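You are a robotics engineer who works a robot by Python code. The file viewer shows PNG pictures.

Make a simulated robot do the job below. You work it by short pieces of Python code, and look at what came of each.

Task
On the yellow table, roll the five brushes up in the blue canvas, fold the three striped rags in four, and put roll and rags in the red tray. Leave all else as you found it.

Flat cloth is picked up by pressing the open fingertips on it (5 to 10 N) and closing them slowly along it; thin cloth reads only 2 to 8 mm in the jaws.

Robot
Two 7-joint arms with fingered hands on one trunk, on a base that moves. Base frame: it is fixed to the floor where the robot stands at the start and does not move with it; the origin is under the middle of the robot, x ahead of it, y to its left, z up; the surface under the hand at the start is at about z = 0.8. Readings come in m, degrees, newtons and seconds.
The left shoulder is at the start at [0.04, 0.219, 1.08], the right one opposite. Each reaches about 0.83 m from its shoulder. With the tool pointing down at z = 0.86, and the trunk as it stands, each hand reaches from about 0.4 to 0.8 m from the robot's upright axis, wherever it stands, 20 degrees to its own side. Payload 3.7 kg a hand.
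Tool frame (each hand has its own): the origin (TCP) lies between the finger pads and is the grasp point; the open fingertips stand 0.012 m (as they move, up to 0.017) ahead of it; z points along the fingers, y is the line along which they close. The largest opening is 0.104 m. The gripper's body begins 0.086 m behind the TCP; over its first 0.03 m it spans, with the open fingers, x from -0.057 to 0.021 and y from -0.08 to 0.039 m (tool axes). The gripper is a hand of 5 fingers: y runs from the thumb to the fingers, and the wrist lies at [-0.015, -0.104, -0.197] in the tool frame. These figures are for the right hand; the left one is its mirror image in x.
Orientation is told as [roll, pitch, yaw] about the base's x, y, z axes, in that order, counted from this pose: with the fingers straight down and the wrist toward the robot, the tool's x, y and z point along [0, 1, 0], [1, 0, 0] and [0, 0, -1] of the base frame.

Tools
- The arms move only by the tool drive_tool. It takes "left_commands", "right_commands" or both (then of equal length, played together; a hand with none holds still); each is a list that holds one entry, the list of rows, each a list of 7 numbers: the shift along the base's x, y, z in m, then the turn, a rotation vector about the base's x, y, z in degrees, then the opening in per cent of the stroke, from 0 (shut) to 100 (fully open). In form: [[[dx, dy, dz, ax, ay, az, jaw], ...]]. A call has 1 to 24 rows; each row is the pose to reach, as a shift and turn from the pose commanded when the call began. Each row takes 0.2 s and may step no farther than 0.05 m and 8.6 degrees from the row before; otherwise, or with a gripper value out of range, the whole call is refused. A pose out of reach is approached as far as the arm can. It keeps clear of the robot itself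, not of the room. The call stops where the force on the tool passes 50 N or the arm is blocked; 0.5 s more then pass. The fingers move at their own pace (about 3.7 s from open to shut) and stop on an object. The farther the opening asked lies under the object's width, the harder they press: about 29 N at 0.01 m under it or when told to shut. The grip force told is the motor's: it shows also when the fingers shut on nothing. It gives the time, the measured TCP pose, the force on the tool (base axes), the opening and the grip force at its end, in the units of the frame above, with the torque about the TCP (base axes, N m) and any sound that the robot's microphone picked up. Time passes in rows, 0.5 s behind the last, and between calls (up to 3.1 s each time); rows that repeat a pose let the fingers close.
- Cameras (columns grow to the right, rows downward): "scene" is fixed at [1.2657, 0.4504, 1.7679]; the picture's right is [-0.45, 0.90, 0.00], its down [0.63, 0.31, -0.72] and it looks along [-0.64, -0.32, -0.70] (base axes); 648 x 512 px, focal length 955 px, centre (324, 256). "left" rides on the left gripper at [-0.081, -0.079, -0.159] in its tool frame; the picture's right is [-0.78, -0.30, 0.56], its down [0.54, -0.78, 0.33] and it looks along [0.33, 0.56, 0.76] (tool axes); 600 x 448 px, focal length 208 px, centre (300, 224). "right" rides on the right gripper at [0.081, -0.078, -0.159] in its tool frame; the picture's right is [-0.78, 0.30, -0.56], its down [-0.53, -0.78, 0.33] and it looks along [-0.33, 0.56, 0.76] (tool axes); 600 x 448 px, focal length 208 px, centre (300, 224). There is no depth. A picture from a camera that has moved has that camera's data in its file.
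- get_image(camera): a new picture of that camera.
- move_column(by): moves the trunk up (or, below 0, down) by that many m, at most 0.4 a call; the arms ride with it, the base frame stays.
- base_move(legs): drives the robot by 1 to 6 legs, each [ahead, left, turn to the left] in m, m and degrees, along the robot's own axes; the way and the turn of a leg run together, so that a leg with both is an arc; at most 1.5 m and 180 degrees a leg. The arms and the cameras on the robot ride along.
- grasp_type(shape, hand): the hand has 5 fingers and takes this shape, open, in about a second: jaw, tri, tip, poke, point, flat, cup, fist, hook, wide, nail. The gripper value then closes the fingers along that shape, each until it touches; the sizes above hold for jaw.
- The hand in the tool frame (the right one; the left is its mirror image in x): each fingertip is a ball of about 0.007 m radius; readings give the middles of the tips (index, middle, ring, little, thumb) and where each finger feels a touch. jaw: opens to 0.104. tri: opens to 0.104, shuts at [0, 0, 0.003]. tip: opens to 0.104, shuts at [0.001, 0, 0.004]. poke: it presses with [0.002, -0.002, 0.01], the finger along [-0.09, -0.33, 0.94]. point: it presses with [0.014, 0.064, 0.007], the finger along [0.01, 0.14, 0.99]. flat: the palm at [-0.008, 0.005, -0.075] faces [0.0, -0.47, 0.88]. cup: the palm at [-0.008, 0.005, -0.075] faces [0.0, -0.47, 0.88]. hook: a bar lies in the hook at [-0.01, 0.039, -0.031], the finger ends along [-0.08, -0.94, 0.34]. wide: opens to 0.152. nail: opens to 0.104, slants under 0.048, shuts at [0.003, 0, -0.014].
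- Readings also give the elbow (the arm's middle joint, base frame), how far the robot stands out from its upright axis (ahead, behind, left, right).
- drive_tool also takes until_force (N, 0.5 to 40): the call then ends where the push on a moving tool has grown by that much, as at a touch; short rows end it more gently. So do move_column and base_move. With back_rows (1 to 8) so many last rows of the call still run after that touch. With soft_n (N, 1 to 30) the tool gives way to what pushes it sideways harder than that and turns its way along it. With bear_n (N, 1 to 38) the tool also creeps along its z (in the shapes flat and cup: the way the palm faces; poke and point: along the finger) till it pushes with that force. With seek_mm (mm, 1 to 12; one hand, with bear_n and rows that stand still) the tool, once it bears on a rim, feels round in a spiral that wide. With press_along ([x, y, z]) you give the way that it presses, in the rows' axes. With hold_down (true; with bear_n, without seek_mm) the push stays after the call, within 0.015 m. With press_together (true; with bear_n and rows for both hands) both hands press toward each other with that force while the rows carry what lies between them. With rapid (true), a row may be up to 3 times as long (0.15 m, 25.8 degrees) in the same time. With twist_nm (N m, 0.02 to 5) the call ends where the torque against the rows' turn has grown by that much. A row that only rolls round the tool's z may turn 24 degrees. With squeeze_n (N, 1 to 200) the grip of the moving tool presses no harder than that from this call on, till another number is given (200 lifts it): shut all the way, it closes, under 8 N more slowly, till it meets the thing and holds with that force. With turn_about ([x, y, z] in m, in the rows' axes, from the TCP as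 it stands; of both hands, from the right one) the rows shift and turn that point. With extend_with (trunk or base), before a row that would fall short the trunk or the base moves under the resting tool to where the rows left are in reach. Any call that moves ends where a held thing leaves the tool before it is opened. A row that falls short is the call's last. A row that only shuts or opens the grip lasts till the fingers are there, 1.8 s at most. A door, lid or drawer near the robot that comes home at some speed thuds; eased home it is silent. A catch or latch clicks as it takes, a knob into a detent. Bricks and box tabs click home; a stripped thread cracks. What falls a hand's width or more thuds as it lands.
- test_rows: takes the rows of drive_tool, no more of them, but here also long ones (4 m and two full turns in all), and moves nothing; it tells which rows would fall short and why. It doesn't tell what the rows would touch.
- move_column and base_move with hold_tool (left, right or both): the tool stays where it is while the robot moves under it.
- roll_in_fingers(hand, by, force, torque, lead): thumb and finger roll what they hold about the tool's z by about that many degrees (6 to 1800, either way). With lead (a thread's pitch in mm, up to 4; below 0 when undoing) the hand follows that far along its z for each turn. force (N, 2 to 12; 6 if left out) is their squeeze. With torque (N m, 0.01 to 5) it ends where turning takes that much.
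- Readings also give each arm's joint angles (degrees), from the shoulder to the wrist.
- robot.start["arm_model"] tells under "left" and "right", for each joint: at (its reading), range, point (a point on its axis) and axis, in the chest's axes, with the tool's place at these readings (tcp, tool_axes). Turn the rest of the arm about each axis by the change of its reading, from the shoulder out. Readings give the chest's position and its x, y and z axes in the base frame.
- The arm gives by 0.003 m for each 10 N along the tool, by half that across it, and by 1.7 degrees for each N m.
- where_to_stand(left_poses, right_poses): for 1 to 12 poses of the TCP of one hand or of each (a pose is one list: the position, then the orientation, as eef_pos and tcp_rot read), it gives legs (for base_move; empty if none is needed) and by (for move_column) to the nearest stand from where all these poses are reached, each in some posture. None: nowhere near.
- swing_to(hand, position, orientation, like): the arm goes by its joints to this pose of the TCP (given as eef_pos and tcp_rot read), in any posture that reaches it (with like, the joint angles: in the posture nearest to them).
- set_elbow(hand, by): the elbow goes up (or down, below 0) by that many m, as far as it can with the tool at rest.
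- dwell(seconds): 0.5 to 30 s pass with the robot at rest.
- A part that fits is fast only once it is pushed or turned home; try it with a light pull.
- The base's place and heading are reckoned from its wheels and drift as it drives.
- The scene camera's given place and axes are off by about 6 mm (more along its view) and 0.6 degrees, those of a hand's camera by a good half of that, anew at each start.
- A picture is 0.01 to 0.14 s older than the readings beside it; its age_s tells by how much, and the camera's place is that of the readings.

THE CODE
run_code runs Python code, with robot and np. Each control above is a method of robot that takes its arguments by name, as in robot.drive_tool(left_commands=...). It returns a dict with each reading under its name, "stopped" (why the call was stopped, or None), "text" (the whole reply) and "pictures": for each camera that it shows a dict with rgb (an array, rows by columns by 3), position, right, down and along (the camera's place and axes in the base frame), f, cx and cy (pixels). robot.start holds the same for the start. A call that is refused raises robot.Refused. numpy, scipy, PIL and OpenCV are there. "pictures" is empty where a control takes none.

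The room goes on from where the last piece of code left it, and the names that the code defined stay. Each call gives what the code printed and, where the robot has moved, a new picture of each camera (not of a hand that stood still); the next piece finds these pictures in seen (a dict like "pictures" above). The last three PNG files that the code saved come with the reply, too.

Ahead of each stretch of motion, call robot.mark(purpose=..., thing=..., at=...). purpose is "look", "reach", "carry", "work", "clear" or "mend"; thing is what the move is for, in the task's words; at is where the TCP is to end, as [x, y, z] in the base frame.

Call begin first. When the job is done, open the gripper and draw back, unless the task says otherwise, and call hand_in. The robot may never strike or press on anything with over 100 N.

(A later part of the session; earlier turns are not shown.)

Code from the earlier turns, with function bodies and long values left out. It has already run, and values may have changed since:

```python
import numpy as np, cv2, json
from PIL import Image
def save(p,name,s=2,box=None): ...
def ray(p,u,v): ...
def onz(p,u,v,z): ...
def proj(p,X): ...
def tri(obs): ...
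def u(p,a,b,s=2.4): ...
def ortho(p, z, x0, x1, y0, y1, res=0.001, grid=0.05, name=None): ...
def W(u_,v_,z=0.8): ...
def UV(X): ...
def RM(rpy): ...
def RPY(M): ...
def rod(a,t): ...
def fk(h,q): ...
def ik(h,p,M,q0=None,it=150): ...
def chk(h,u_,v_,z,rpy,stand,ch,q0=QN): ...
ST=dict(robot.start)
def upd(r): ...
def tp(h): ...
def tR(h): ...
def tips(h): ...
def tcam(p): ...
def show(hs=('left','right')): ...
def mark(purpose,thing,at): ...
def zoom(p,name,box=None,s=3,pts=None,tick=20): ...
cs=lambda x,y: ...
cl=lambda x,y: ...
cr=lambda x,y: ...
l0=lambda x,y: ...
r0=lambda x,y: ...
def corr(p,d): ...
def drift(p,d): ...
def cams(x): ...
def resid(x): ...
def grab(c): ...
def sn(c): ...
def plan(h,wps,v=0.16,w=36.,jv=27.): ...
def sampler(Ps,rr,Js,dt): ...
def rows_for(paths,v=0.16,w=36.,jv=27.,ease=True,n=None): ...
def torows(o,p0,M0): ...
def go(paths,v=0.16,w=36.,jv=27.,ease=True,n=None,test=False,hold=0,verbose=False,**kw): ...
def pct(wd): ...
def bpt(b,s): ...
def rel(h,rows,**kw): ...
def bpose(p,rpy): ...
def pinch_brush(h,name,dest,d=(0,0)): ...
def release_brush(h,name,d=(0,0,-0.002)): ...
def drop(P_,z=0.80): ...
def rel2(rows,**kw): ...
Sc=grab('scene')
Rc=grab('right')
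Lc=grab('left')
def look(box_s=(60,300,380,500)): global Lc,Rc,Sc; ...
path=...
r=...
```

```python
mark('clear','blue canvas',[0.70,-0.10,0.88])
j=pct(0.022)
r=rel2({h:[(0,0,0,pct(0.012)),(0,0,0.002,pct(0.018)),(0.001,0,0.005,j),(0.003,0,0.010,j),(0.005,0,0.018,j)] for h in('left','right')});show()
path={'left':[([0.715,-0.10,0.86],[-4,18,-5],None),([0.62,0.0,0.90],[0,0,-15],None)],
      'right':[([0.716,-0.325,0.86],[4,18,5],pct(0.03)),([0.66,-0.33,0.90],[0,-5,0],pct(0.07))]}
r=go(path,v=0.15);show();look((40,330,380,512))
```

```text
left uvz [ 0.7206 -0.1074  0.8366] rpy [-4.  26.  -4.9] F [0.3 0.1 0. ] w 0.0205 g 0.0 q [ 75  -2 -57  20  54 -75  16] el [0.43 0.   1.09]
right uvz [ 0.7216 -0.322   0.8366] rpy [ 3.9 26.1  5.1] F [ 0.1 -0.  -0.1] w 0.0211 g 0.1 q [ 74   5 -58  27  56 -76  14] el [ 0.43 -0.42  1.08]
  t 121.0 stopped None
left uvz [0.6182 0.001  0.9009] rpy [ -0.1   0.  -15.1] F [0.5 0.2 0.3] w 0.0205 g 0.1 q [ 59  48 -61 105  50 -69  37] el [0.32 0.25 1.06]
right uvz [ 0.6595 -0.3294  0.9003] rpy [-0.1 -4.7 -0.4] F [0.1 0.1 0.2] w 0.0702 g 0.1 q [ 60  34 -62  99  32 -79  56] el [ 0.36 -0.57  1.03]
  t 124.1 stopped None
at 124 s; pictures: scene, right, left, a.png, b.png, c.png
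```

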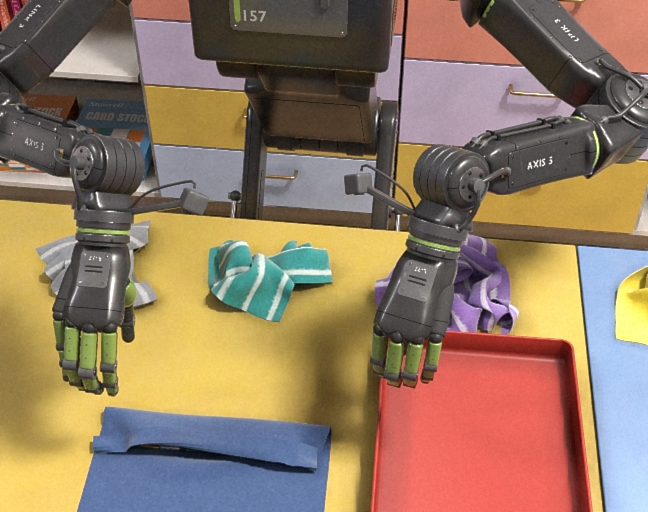

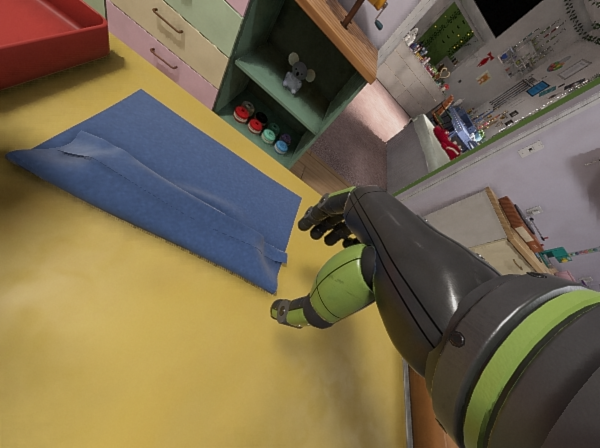

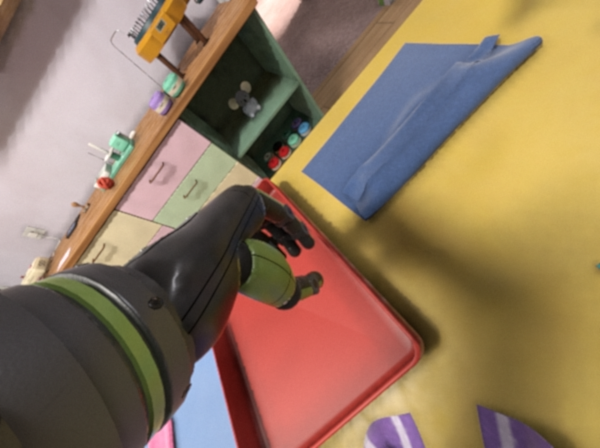

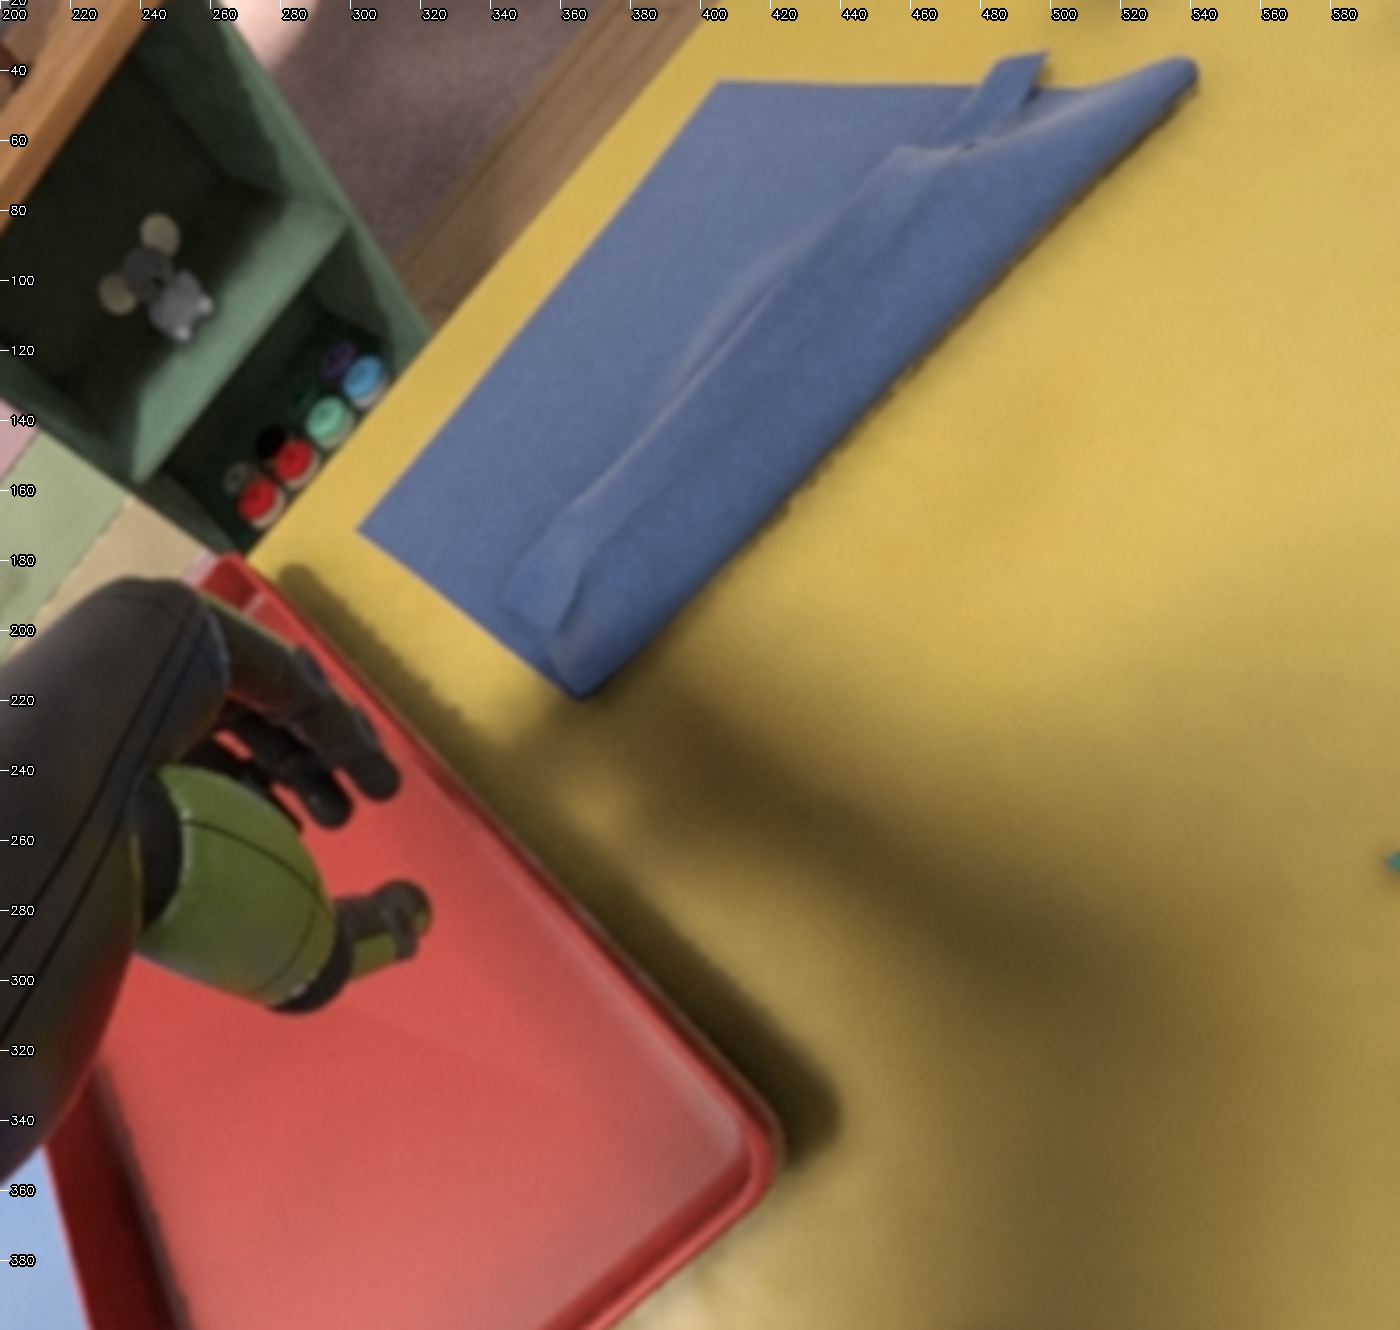

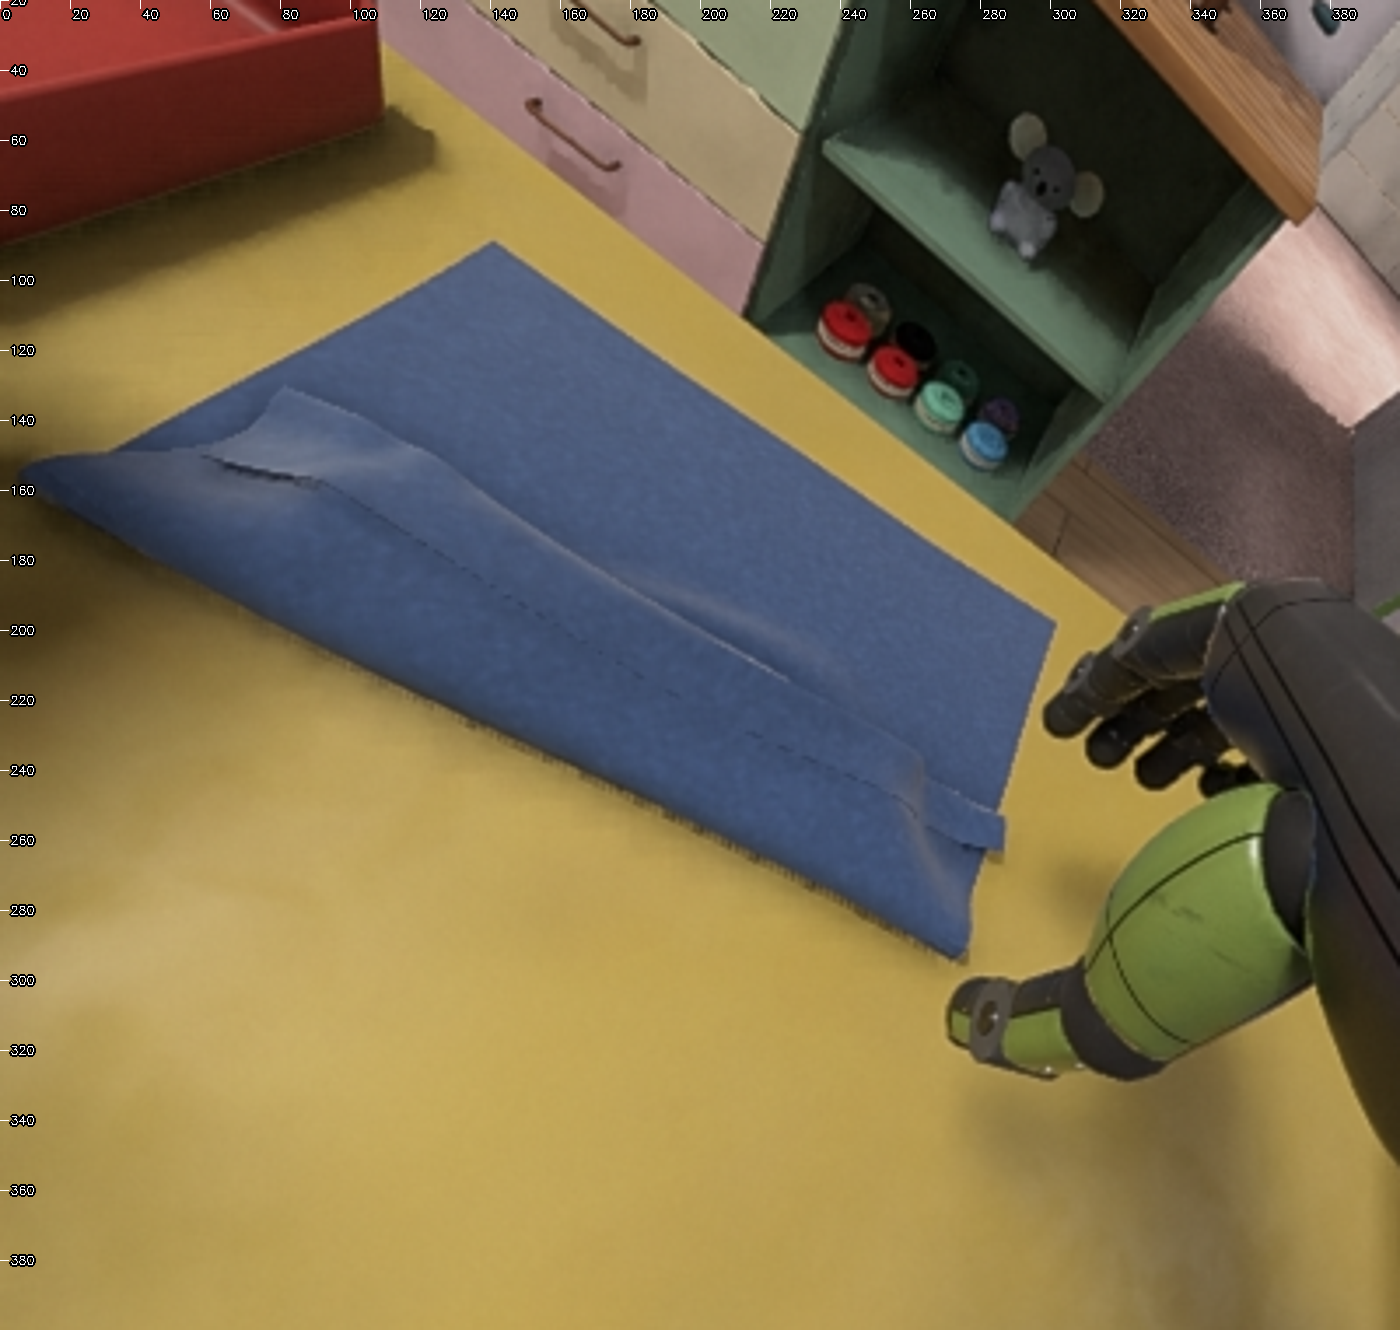

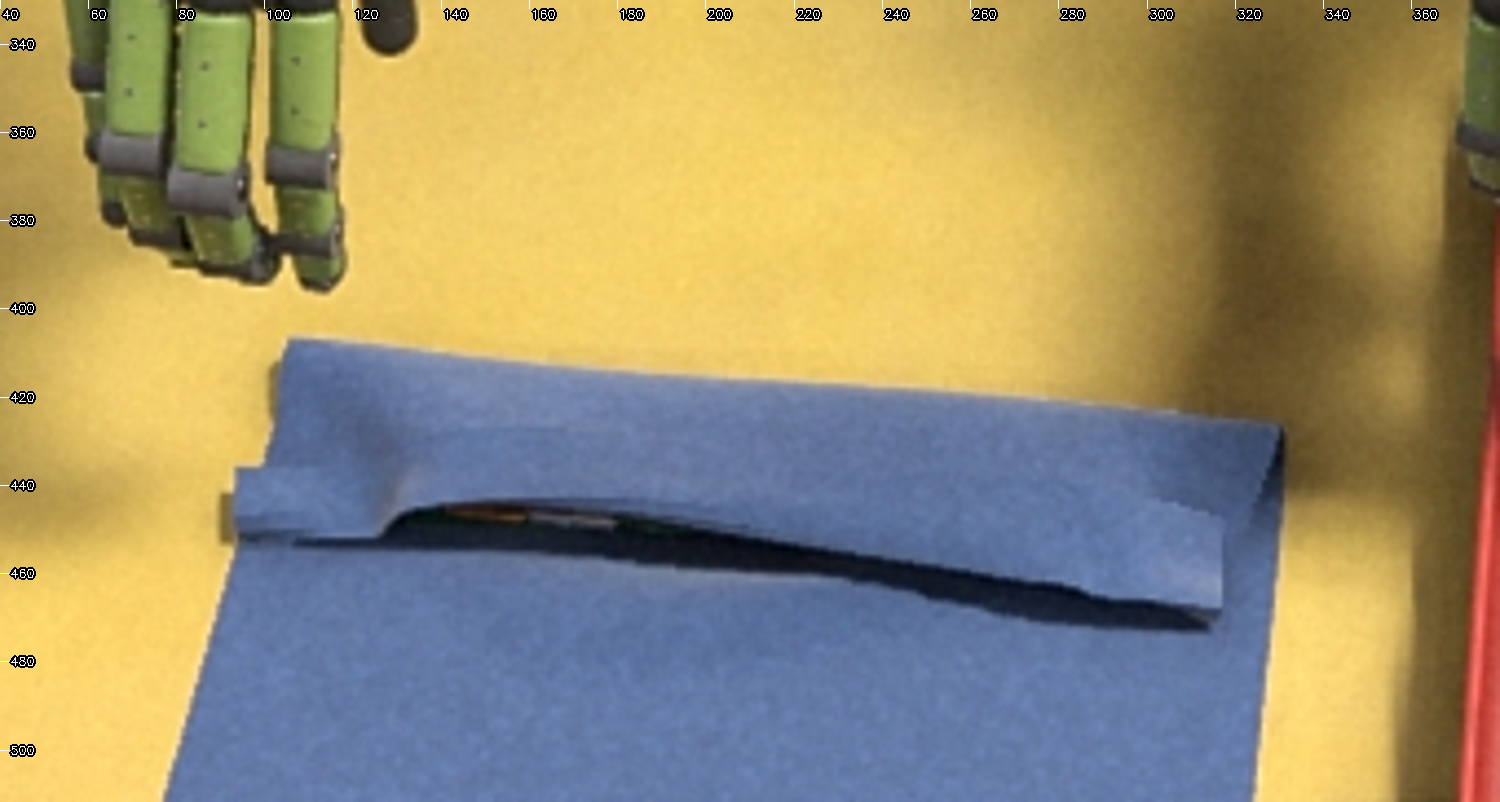

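```python
print('hem L',tri([(Sc,317,468),(Rc,82,130),(Lc,344,190)]))
print('hem R',tri([(Sc,93,451),(Rc,286,253),(Lc,485,37)]))
print('hemback R',tri([(Sc,93,436),(Rc,286,263),(Lc,499,35)]))
print('back L',tri([(Sc,331,427),(Rc,6,157),(Lc,366,219)]))
print('back R',tri([(Sc,105,407),(Rc,276,294),(Lc,541,38)]))
print('far L',onz(Rc,141,89,0.799),onz(Lc,302,171,0.799),'far R',onz(Rc,302,198,0.799),onz(Lc,406,43,0.799))
ims=[ortho(p,0.82,0.60,0.78,-0.38,-0.04,0.0003,grid=0.025) for p in(Sc,Rc,Lc)]
Image.fromarray(np.vstack(ims)).save('a.png')
```

```text
hem L (array([ 0.7173, -0.0852,  0.8023]), array([0.0049, 0.0063, 0.0034]))
hem R (array([ 0.7222, -0.3552,  0.8015]), array([0.004 , 0.0056, 0.0036]))
hemback R (array([ 0.7055, -0.3582,  0.8053]), array([0.0023, 0.0057, 0.0047]))
back L (array([ 0.6565, -0.0749,  0.8004]), array([0.0044, 0.0062, 0.0042]))
back R (array([ 0.6601, -0.3582,  0.804 ]), array([0.0033, 0.0071, 0.0052]))
far L [ 0.81811239 -0.08107918  0.799     ] [ 0.82771152 -0.06233124  0.799     ] far R [ 0.83752897 -0.35443633  0.799     ] [ 0.84519406 -0.34165671  0.799     ]
at 124 s; pictures: a.png
```

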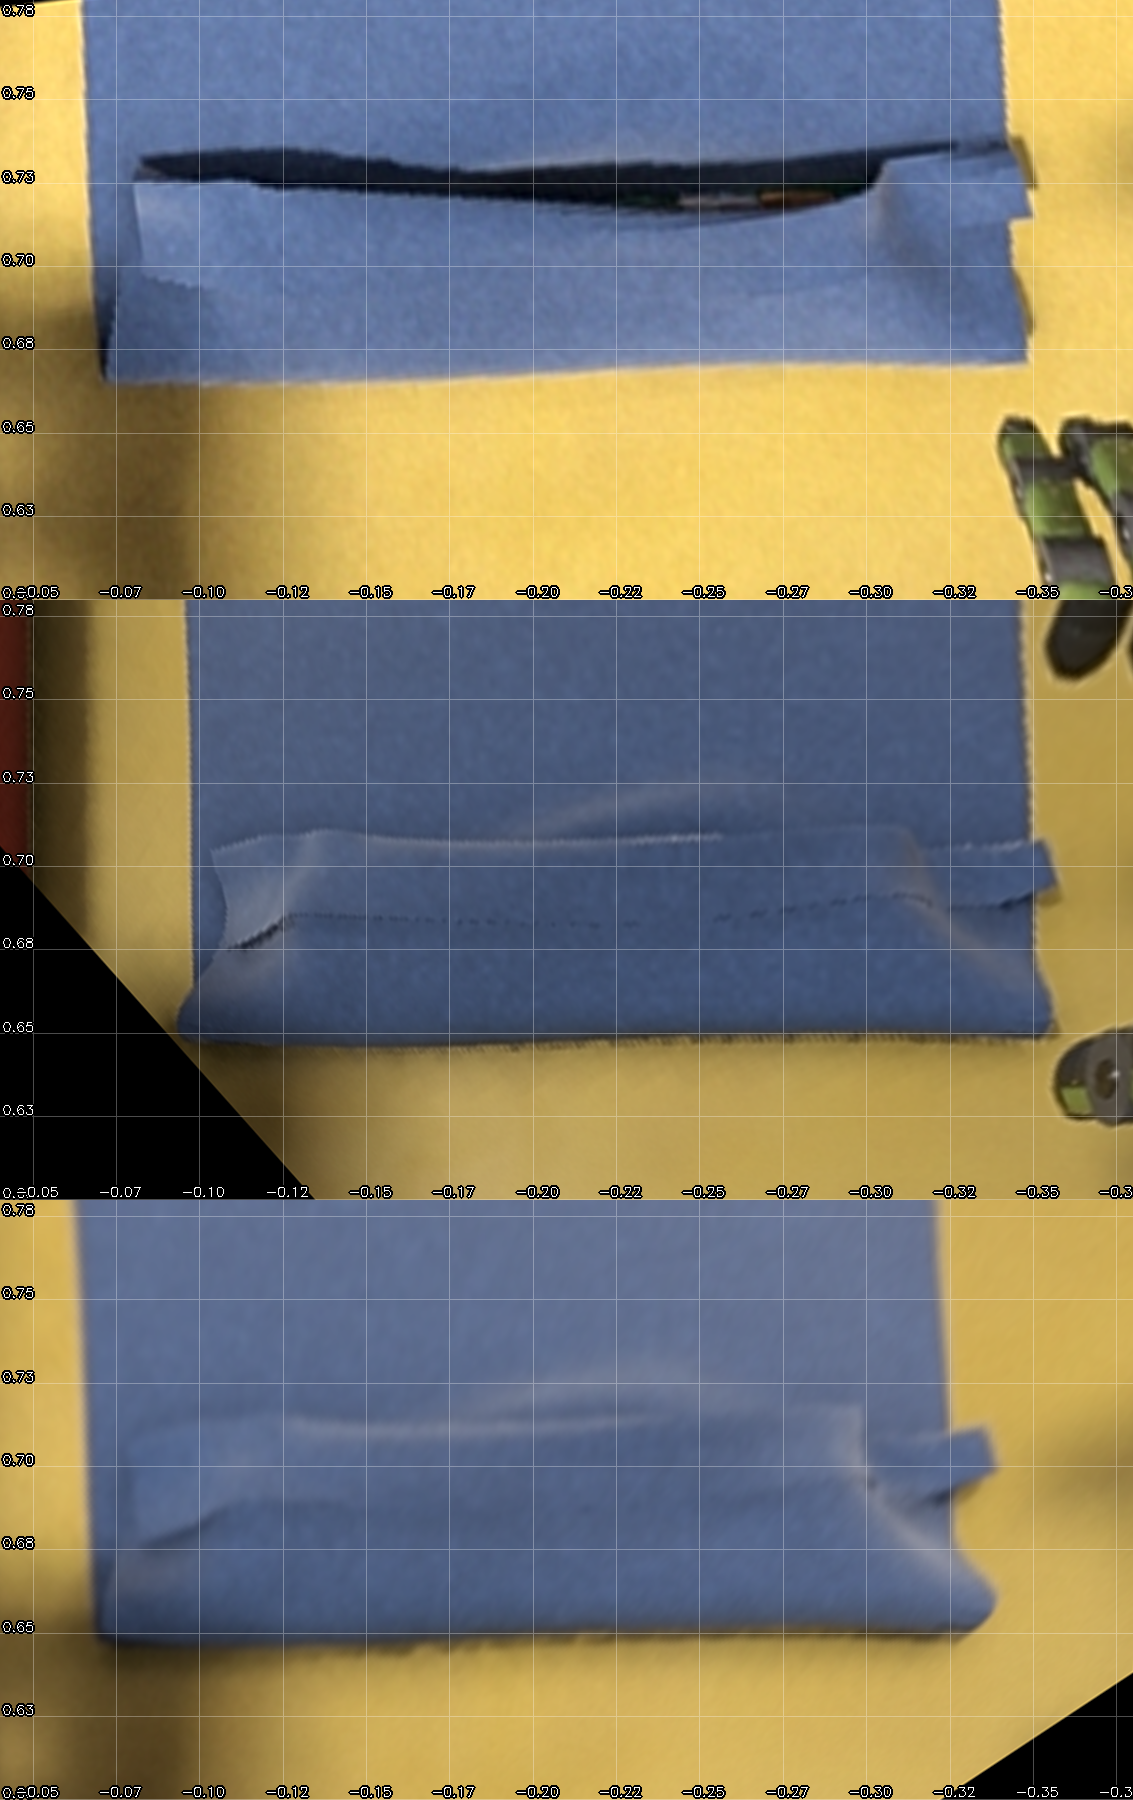

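```python
mark('reach','blue canvas',[0.684,-0.205,0.812])
j=pct(0.074)
path={'right':[([0.683,-0.21,0.85],[0,-4,0],j),([0.684,-0.205,0.813],[0,-3,0],j)]}
r=go(path,v=0.12);show('right');print(tips('right').round(4))
look((40,330,380,512))
for u_,th in((0.60,45),(0.59,50),(0.58,55),(0.57,60)):
    print(u_,th,chk('right',u_,-0.205,0.83,[0,th,0],(0.083,-0.192),1.162,ST['right_joint angles']))
```

```text
right uvz [ 0.684  -0.205   0.8133] rpy [-0.  -3.3  0.2] F [0.  0.4 0.3] w 0.0742 g 0.1 q [ 58  12 -70  75  22 -71  62] el [ 0.39 -0.46  1.  ]
  t 126.4 stopped None
[[ 0.7275 -0.1986  0.8124]
 [ 0.7275 -0.2159  0.8117]
 [ 0.7285 -0.2324  0.8158]
 [ 0.729  -0.2473  0.8286]
 [ 0.6395 -0.2055  0.8078]]
0.6 45 ok 0.000 [ 72  -1 -73  38  70 -93  38] el [ 0.34 -0.19  1.07]
0.59 50 ok 0.000 [ 72  -5 -72  31  72 -95  34] el [ 0.34 -0.18  1.07]
0.58 55 ok 0.000 [ 73  -9 -71  21  72 -98  29] el [ 0.34 -0.15  1.08]
0.57 60 NO 0.004 [ 75 -13 -81  11  84 -99  24] el [ 0.33 -0.13  1.09]
at 126 s; pictures: scene, right, a.png, b.png, c.png
```

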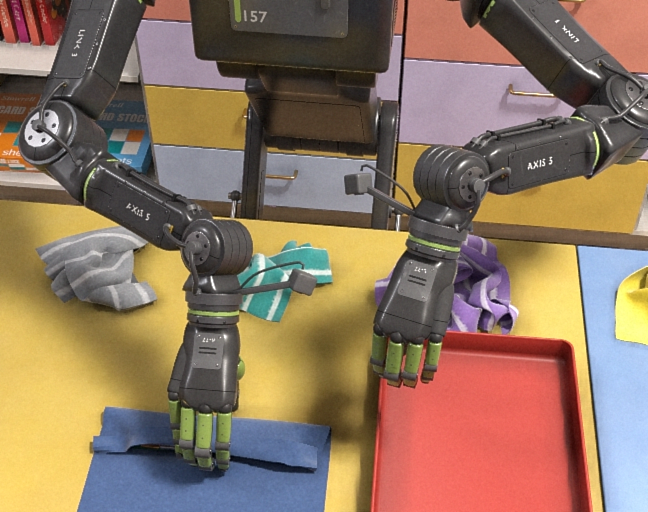

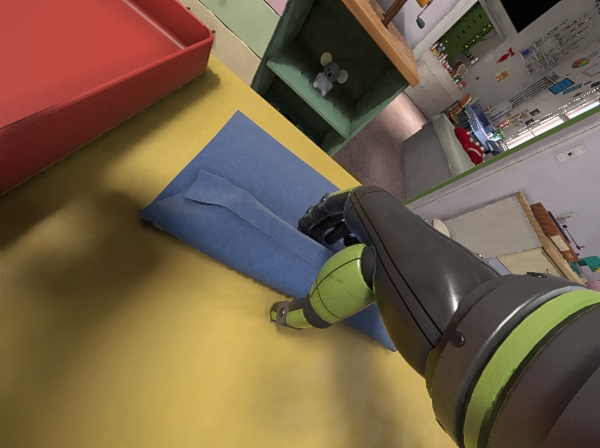

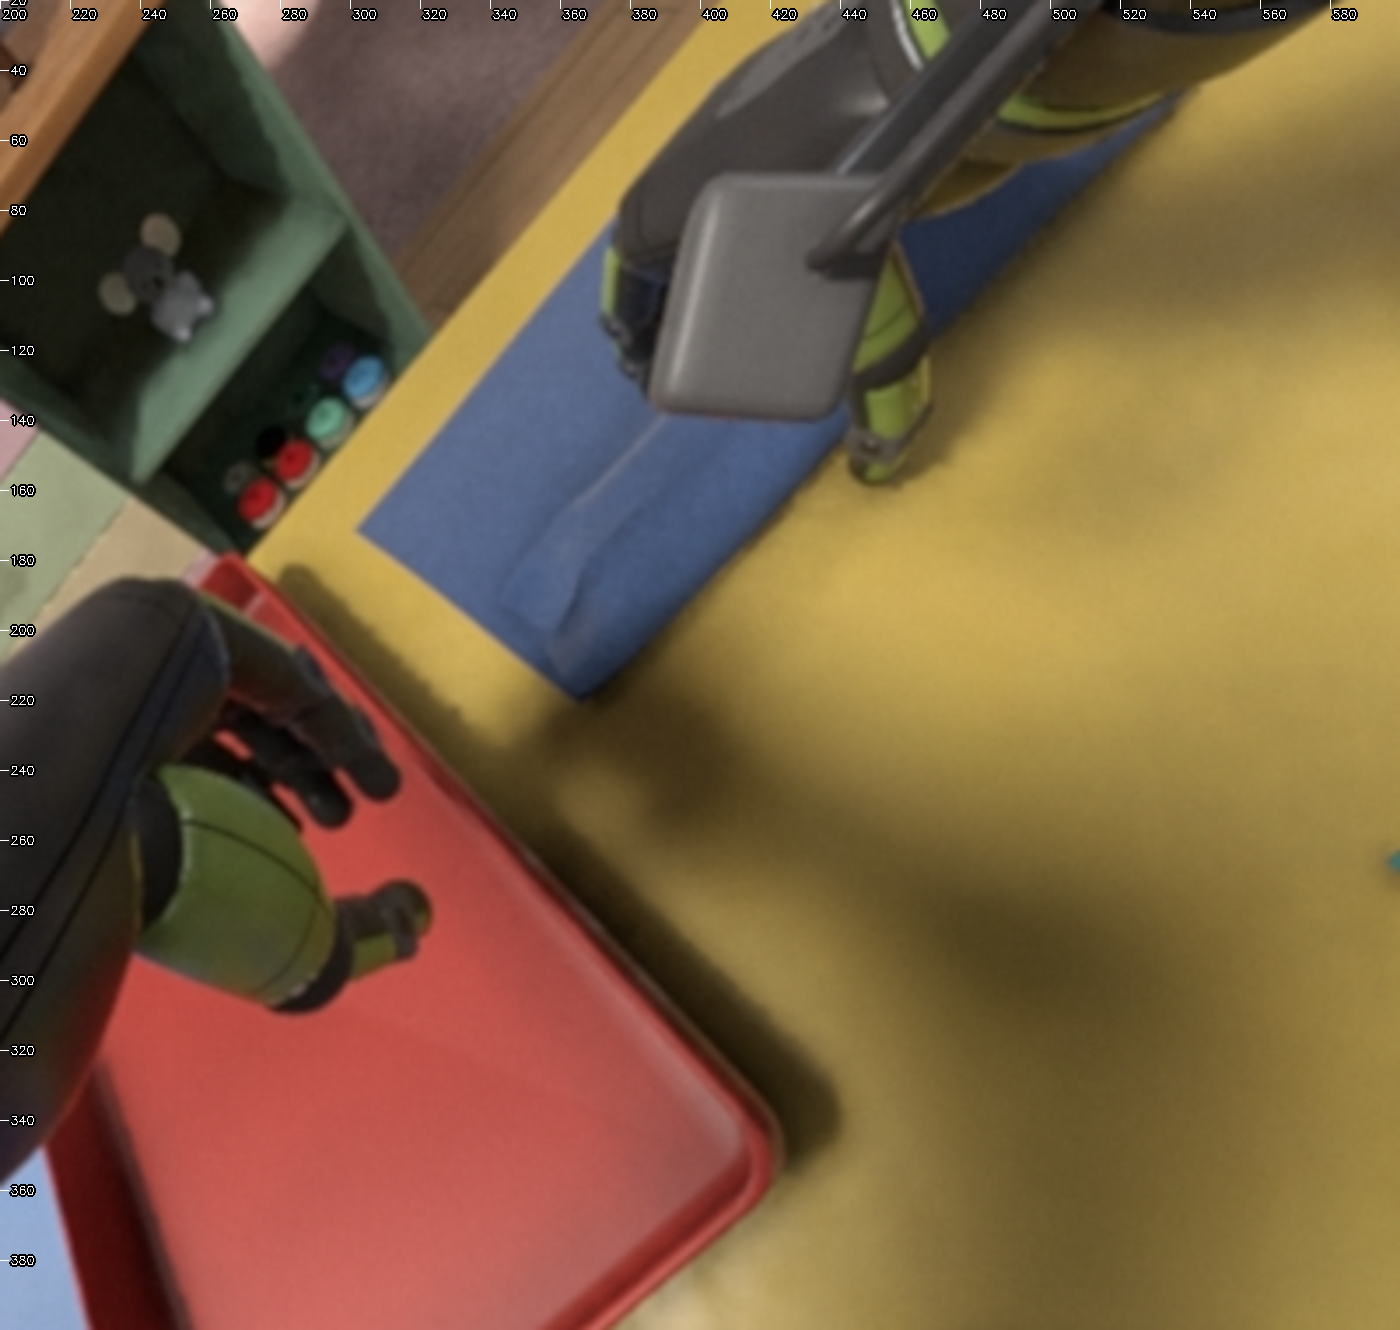

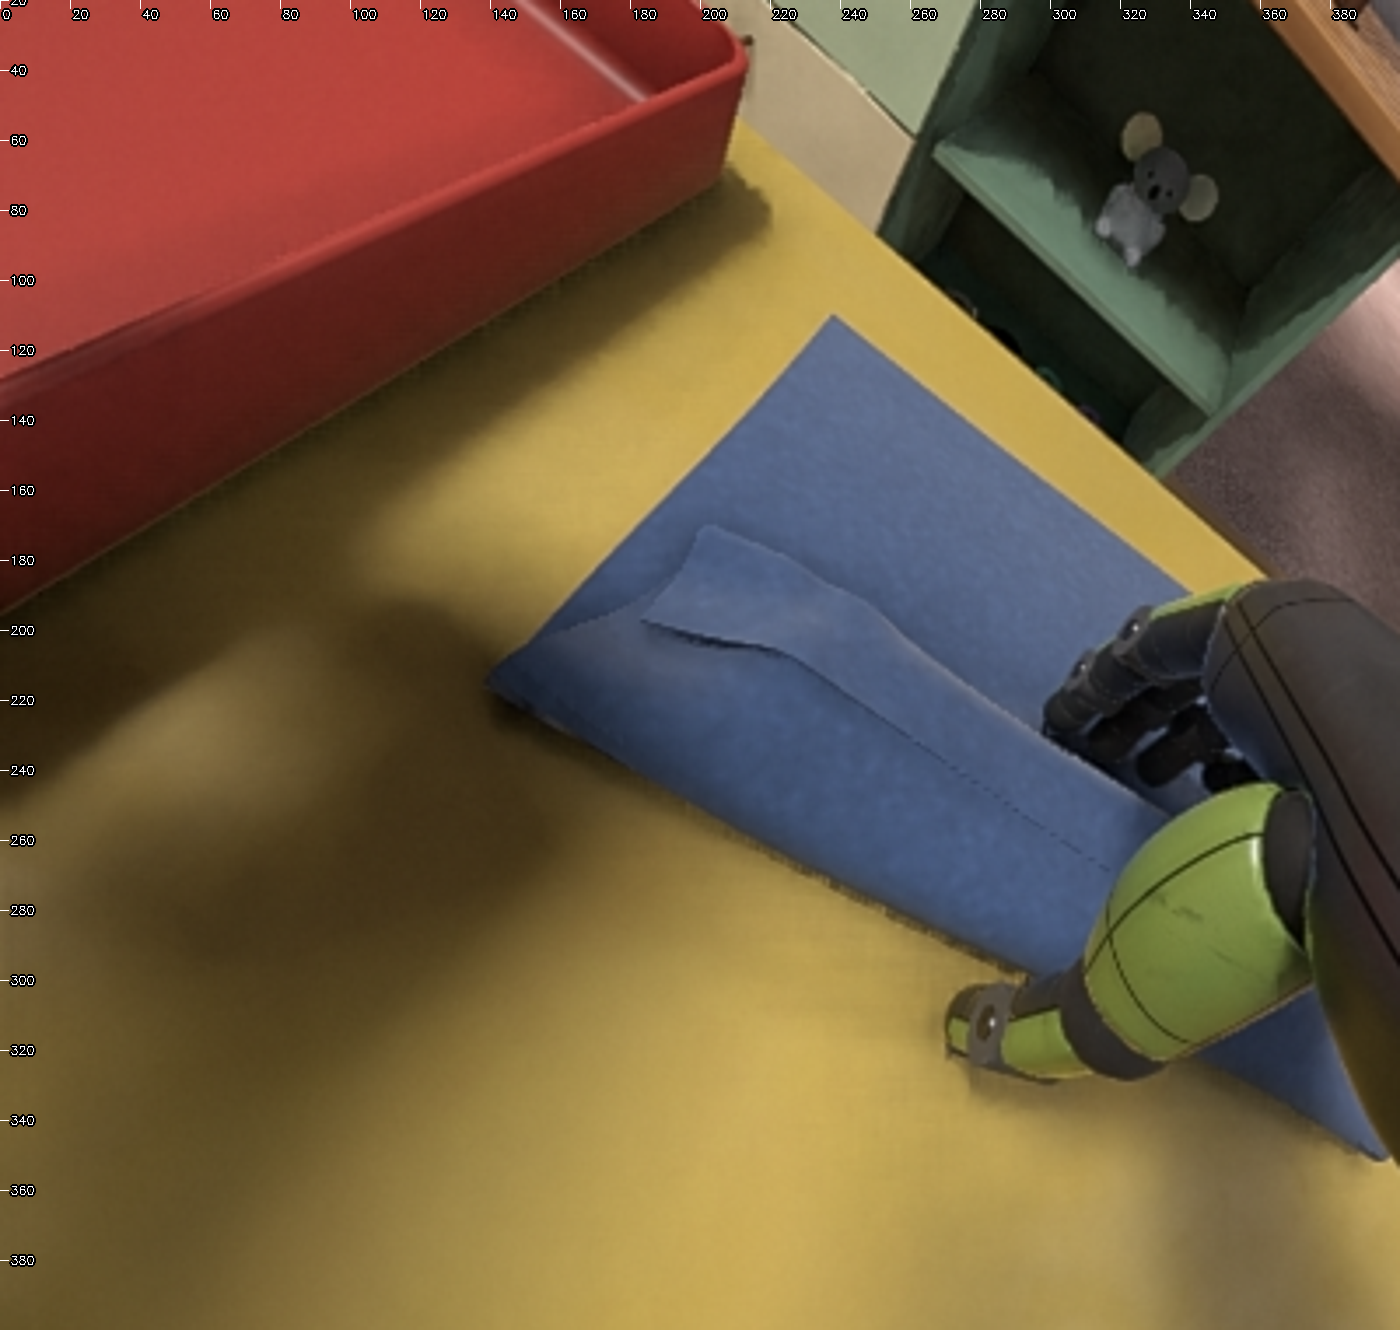

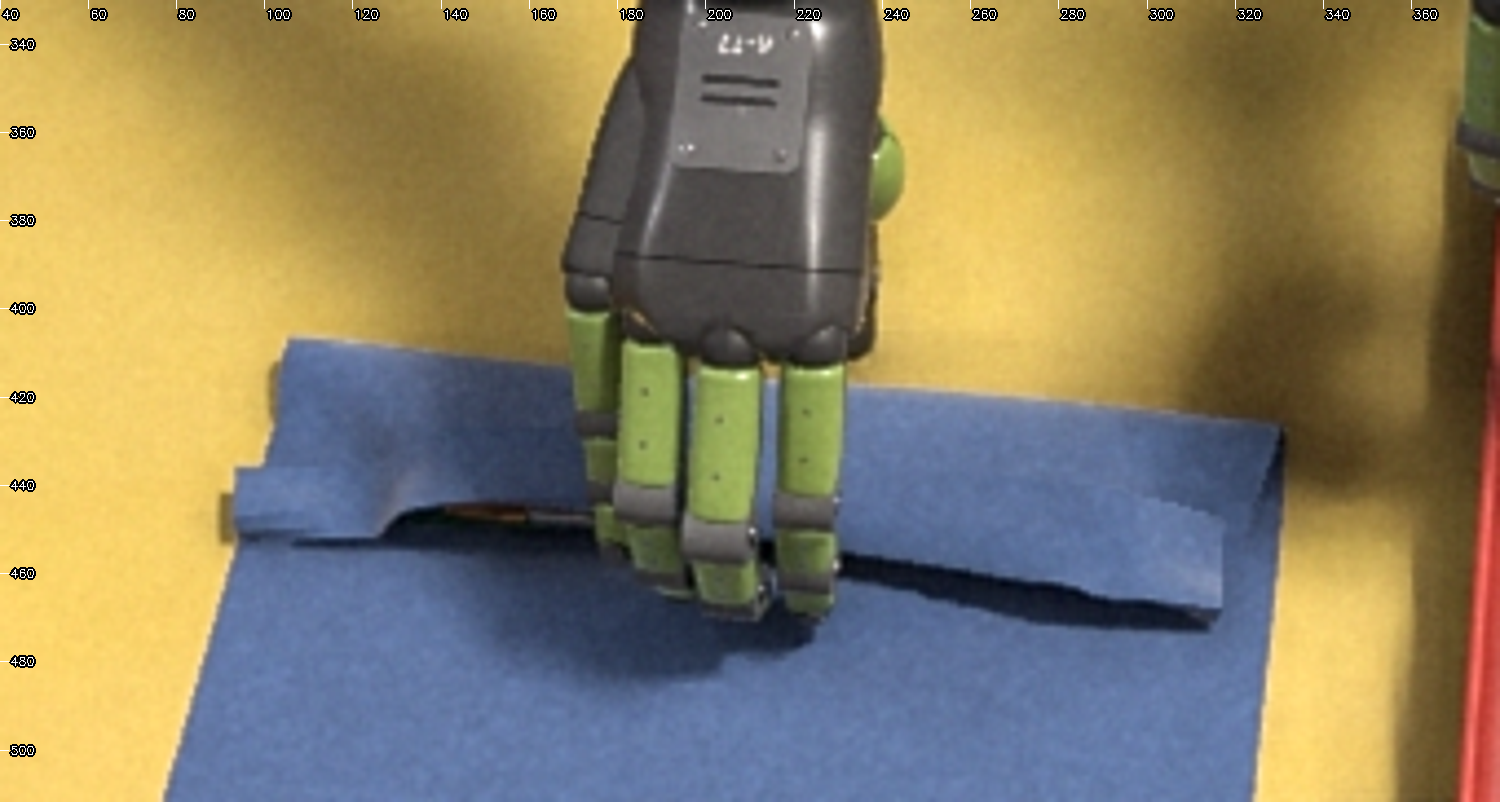

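```python
mark('work','blue canvas',[0.686,-0.205,0.811])
r=go({'right':[([0.686,-0.205,0.8113],[0,-2,0],pct(0.06)),([0.688,-0.205,0.8113],[0,-2,0],pct(0.02))]},jv=20,squeeze_n=9,hold=2);show('right');print(tips('right').round(4));print(ST.get('right_touch'))
look((40,330,380,512))
```

```text
right uvz [ 0.6882 -0.2054  0.811 ] rpy [ 0.3 -2.1  0.1] F [-0.2  0.1  0.6] w 0.0356 g 9.0 q [ 59  11 -70  73  24 -71  61] el [ 0.39 -0.45  1.  ]
  t 130.7 stopped None
[[ 0.7142 -0.1989  0.808 ]
 [ 0.7139 -0.2161  0.8093]
 [ 0.7121 -0.2335  0.8115]
 [ 0.7104 -0.248   0.8236]
 [ 0.6647 -0.205   0.808 ]]
[[0.0049, 0.0224, 0.0036], [-0.0109, 0.0206, 0.0046], [-0.0278, 0.0191, 0.0015], None, None]
at 131 s; pictures: scene, right, a.png, b.png, c.png
```

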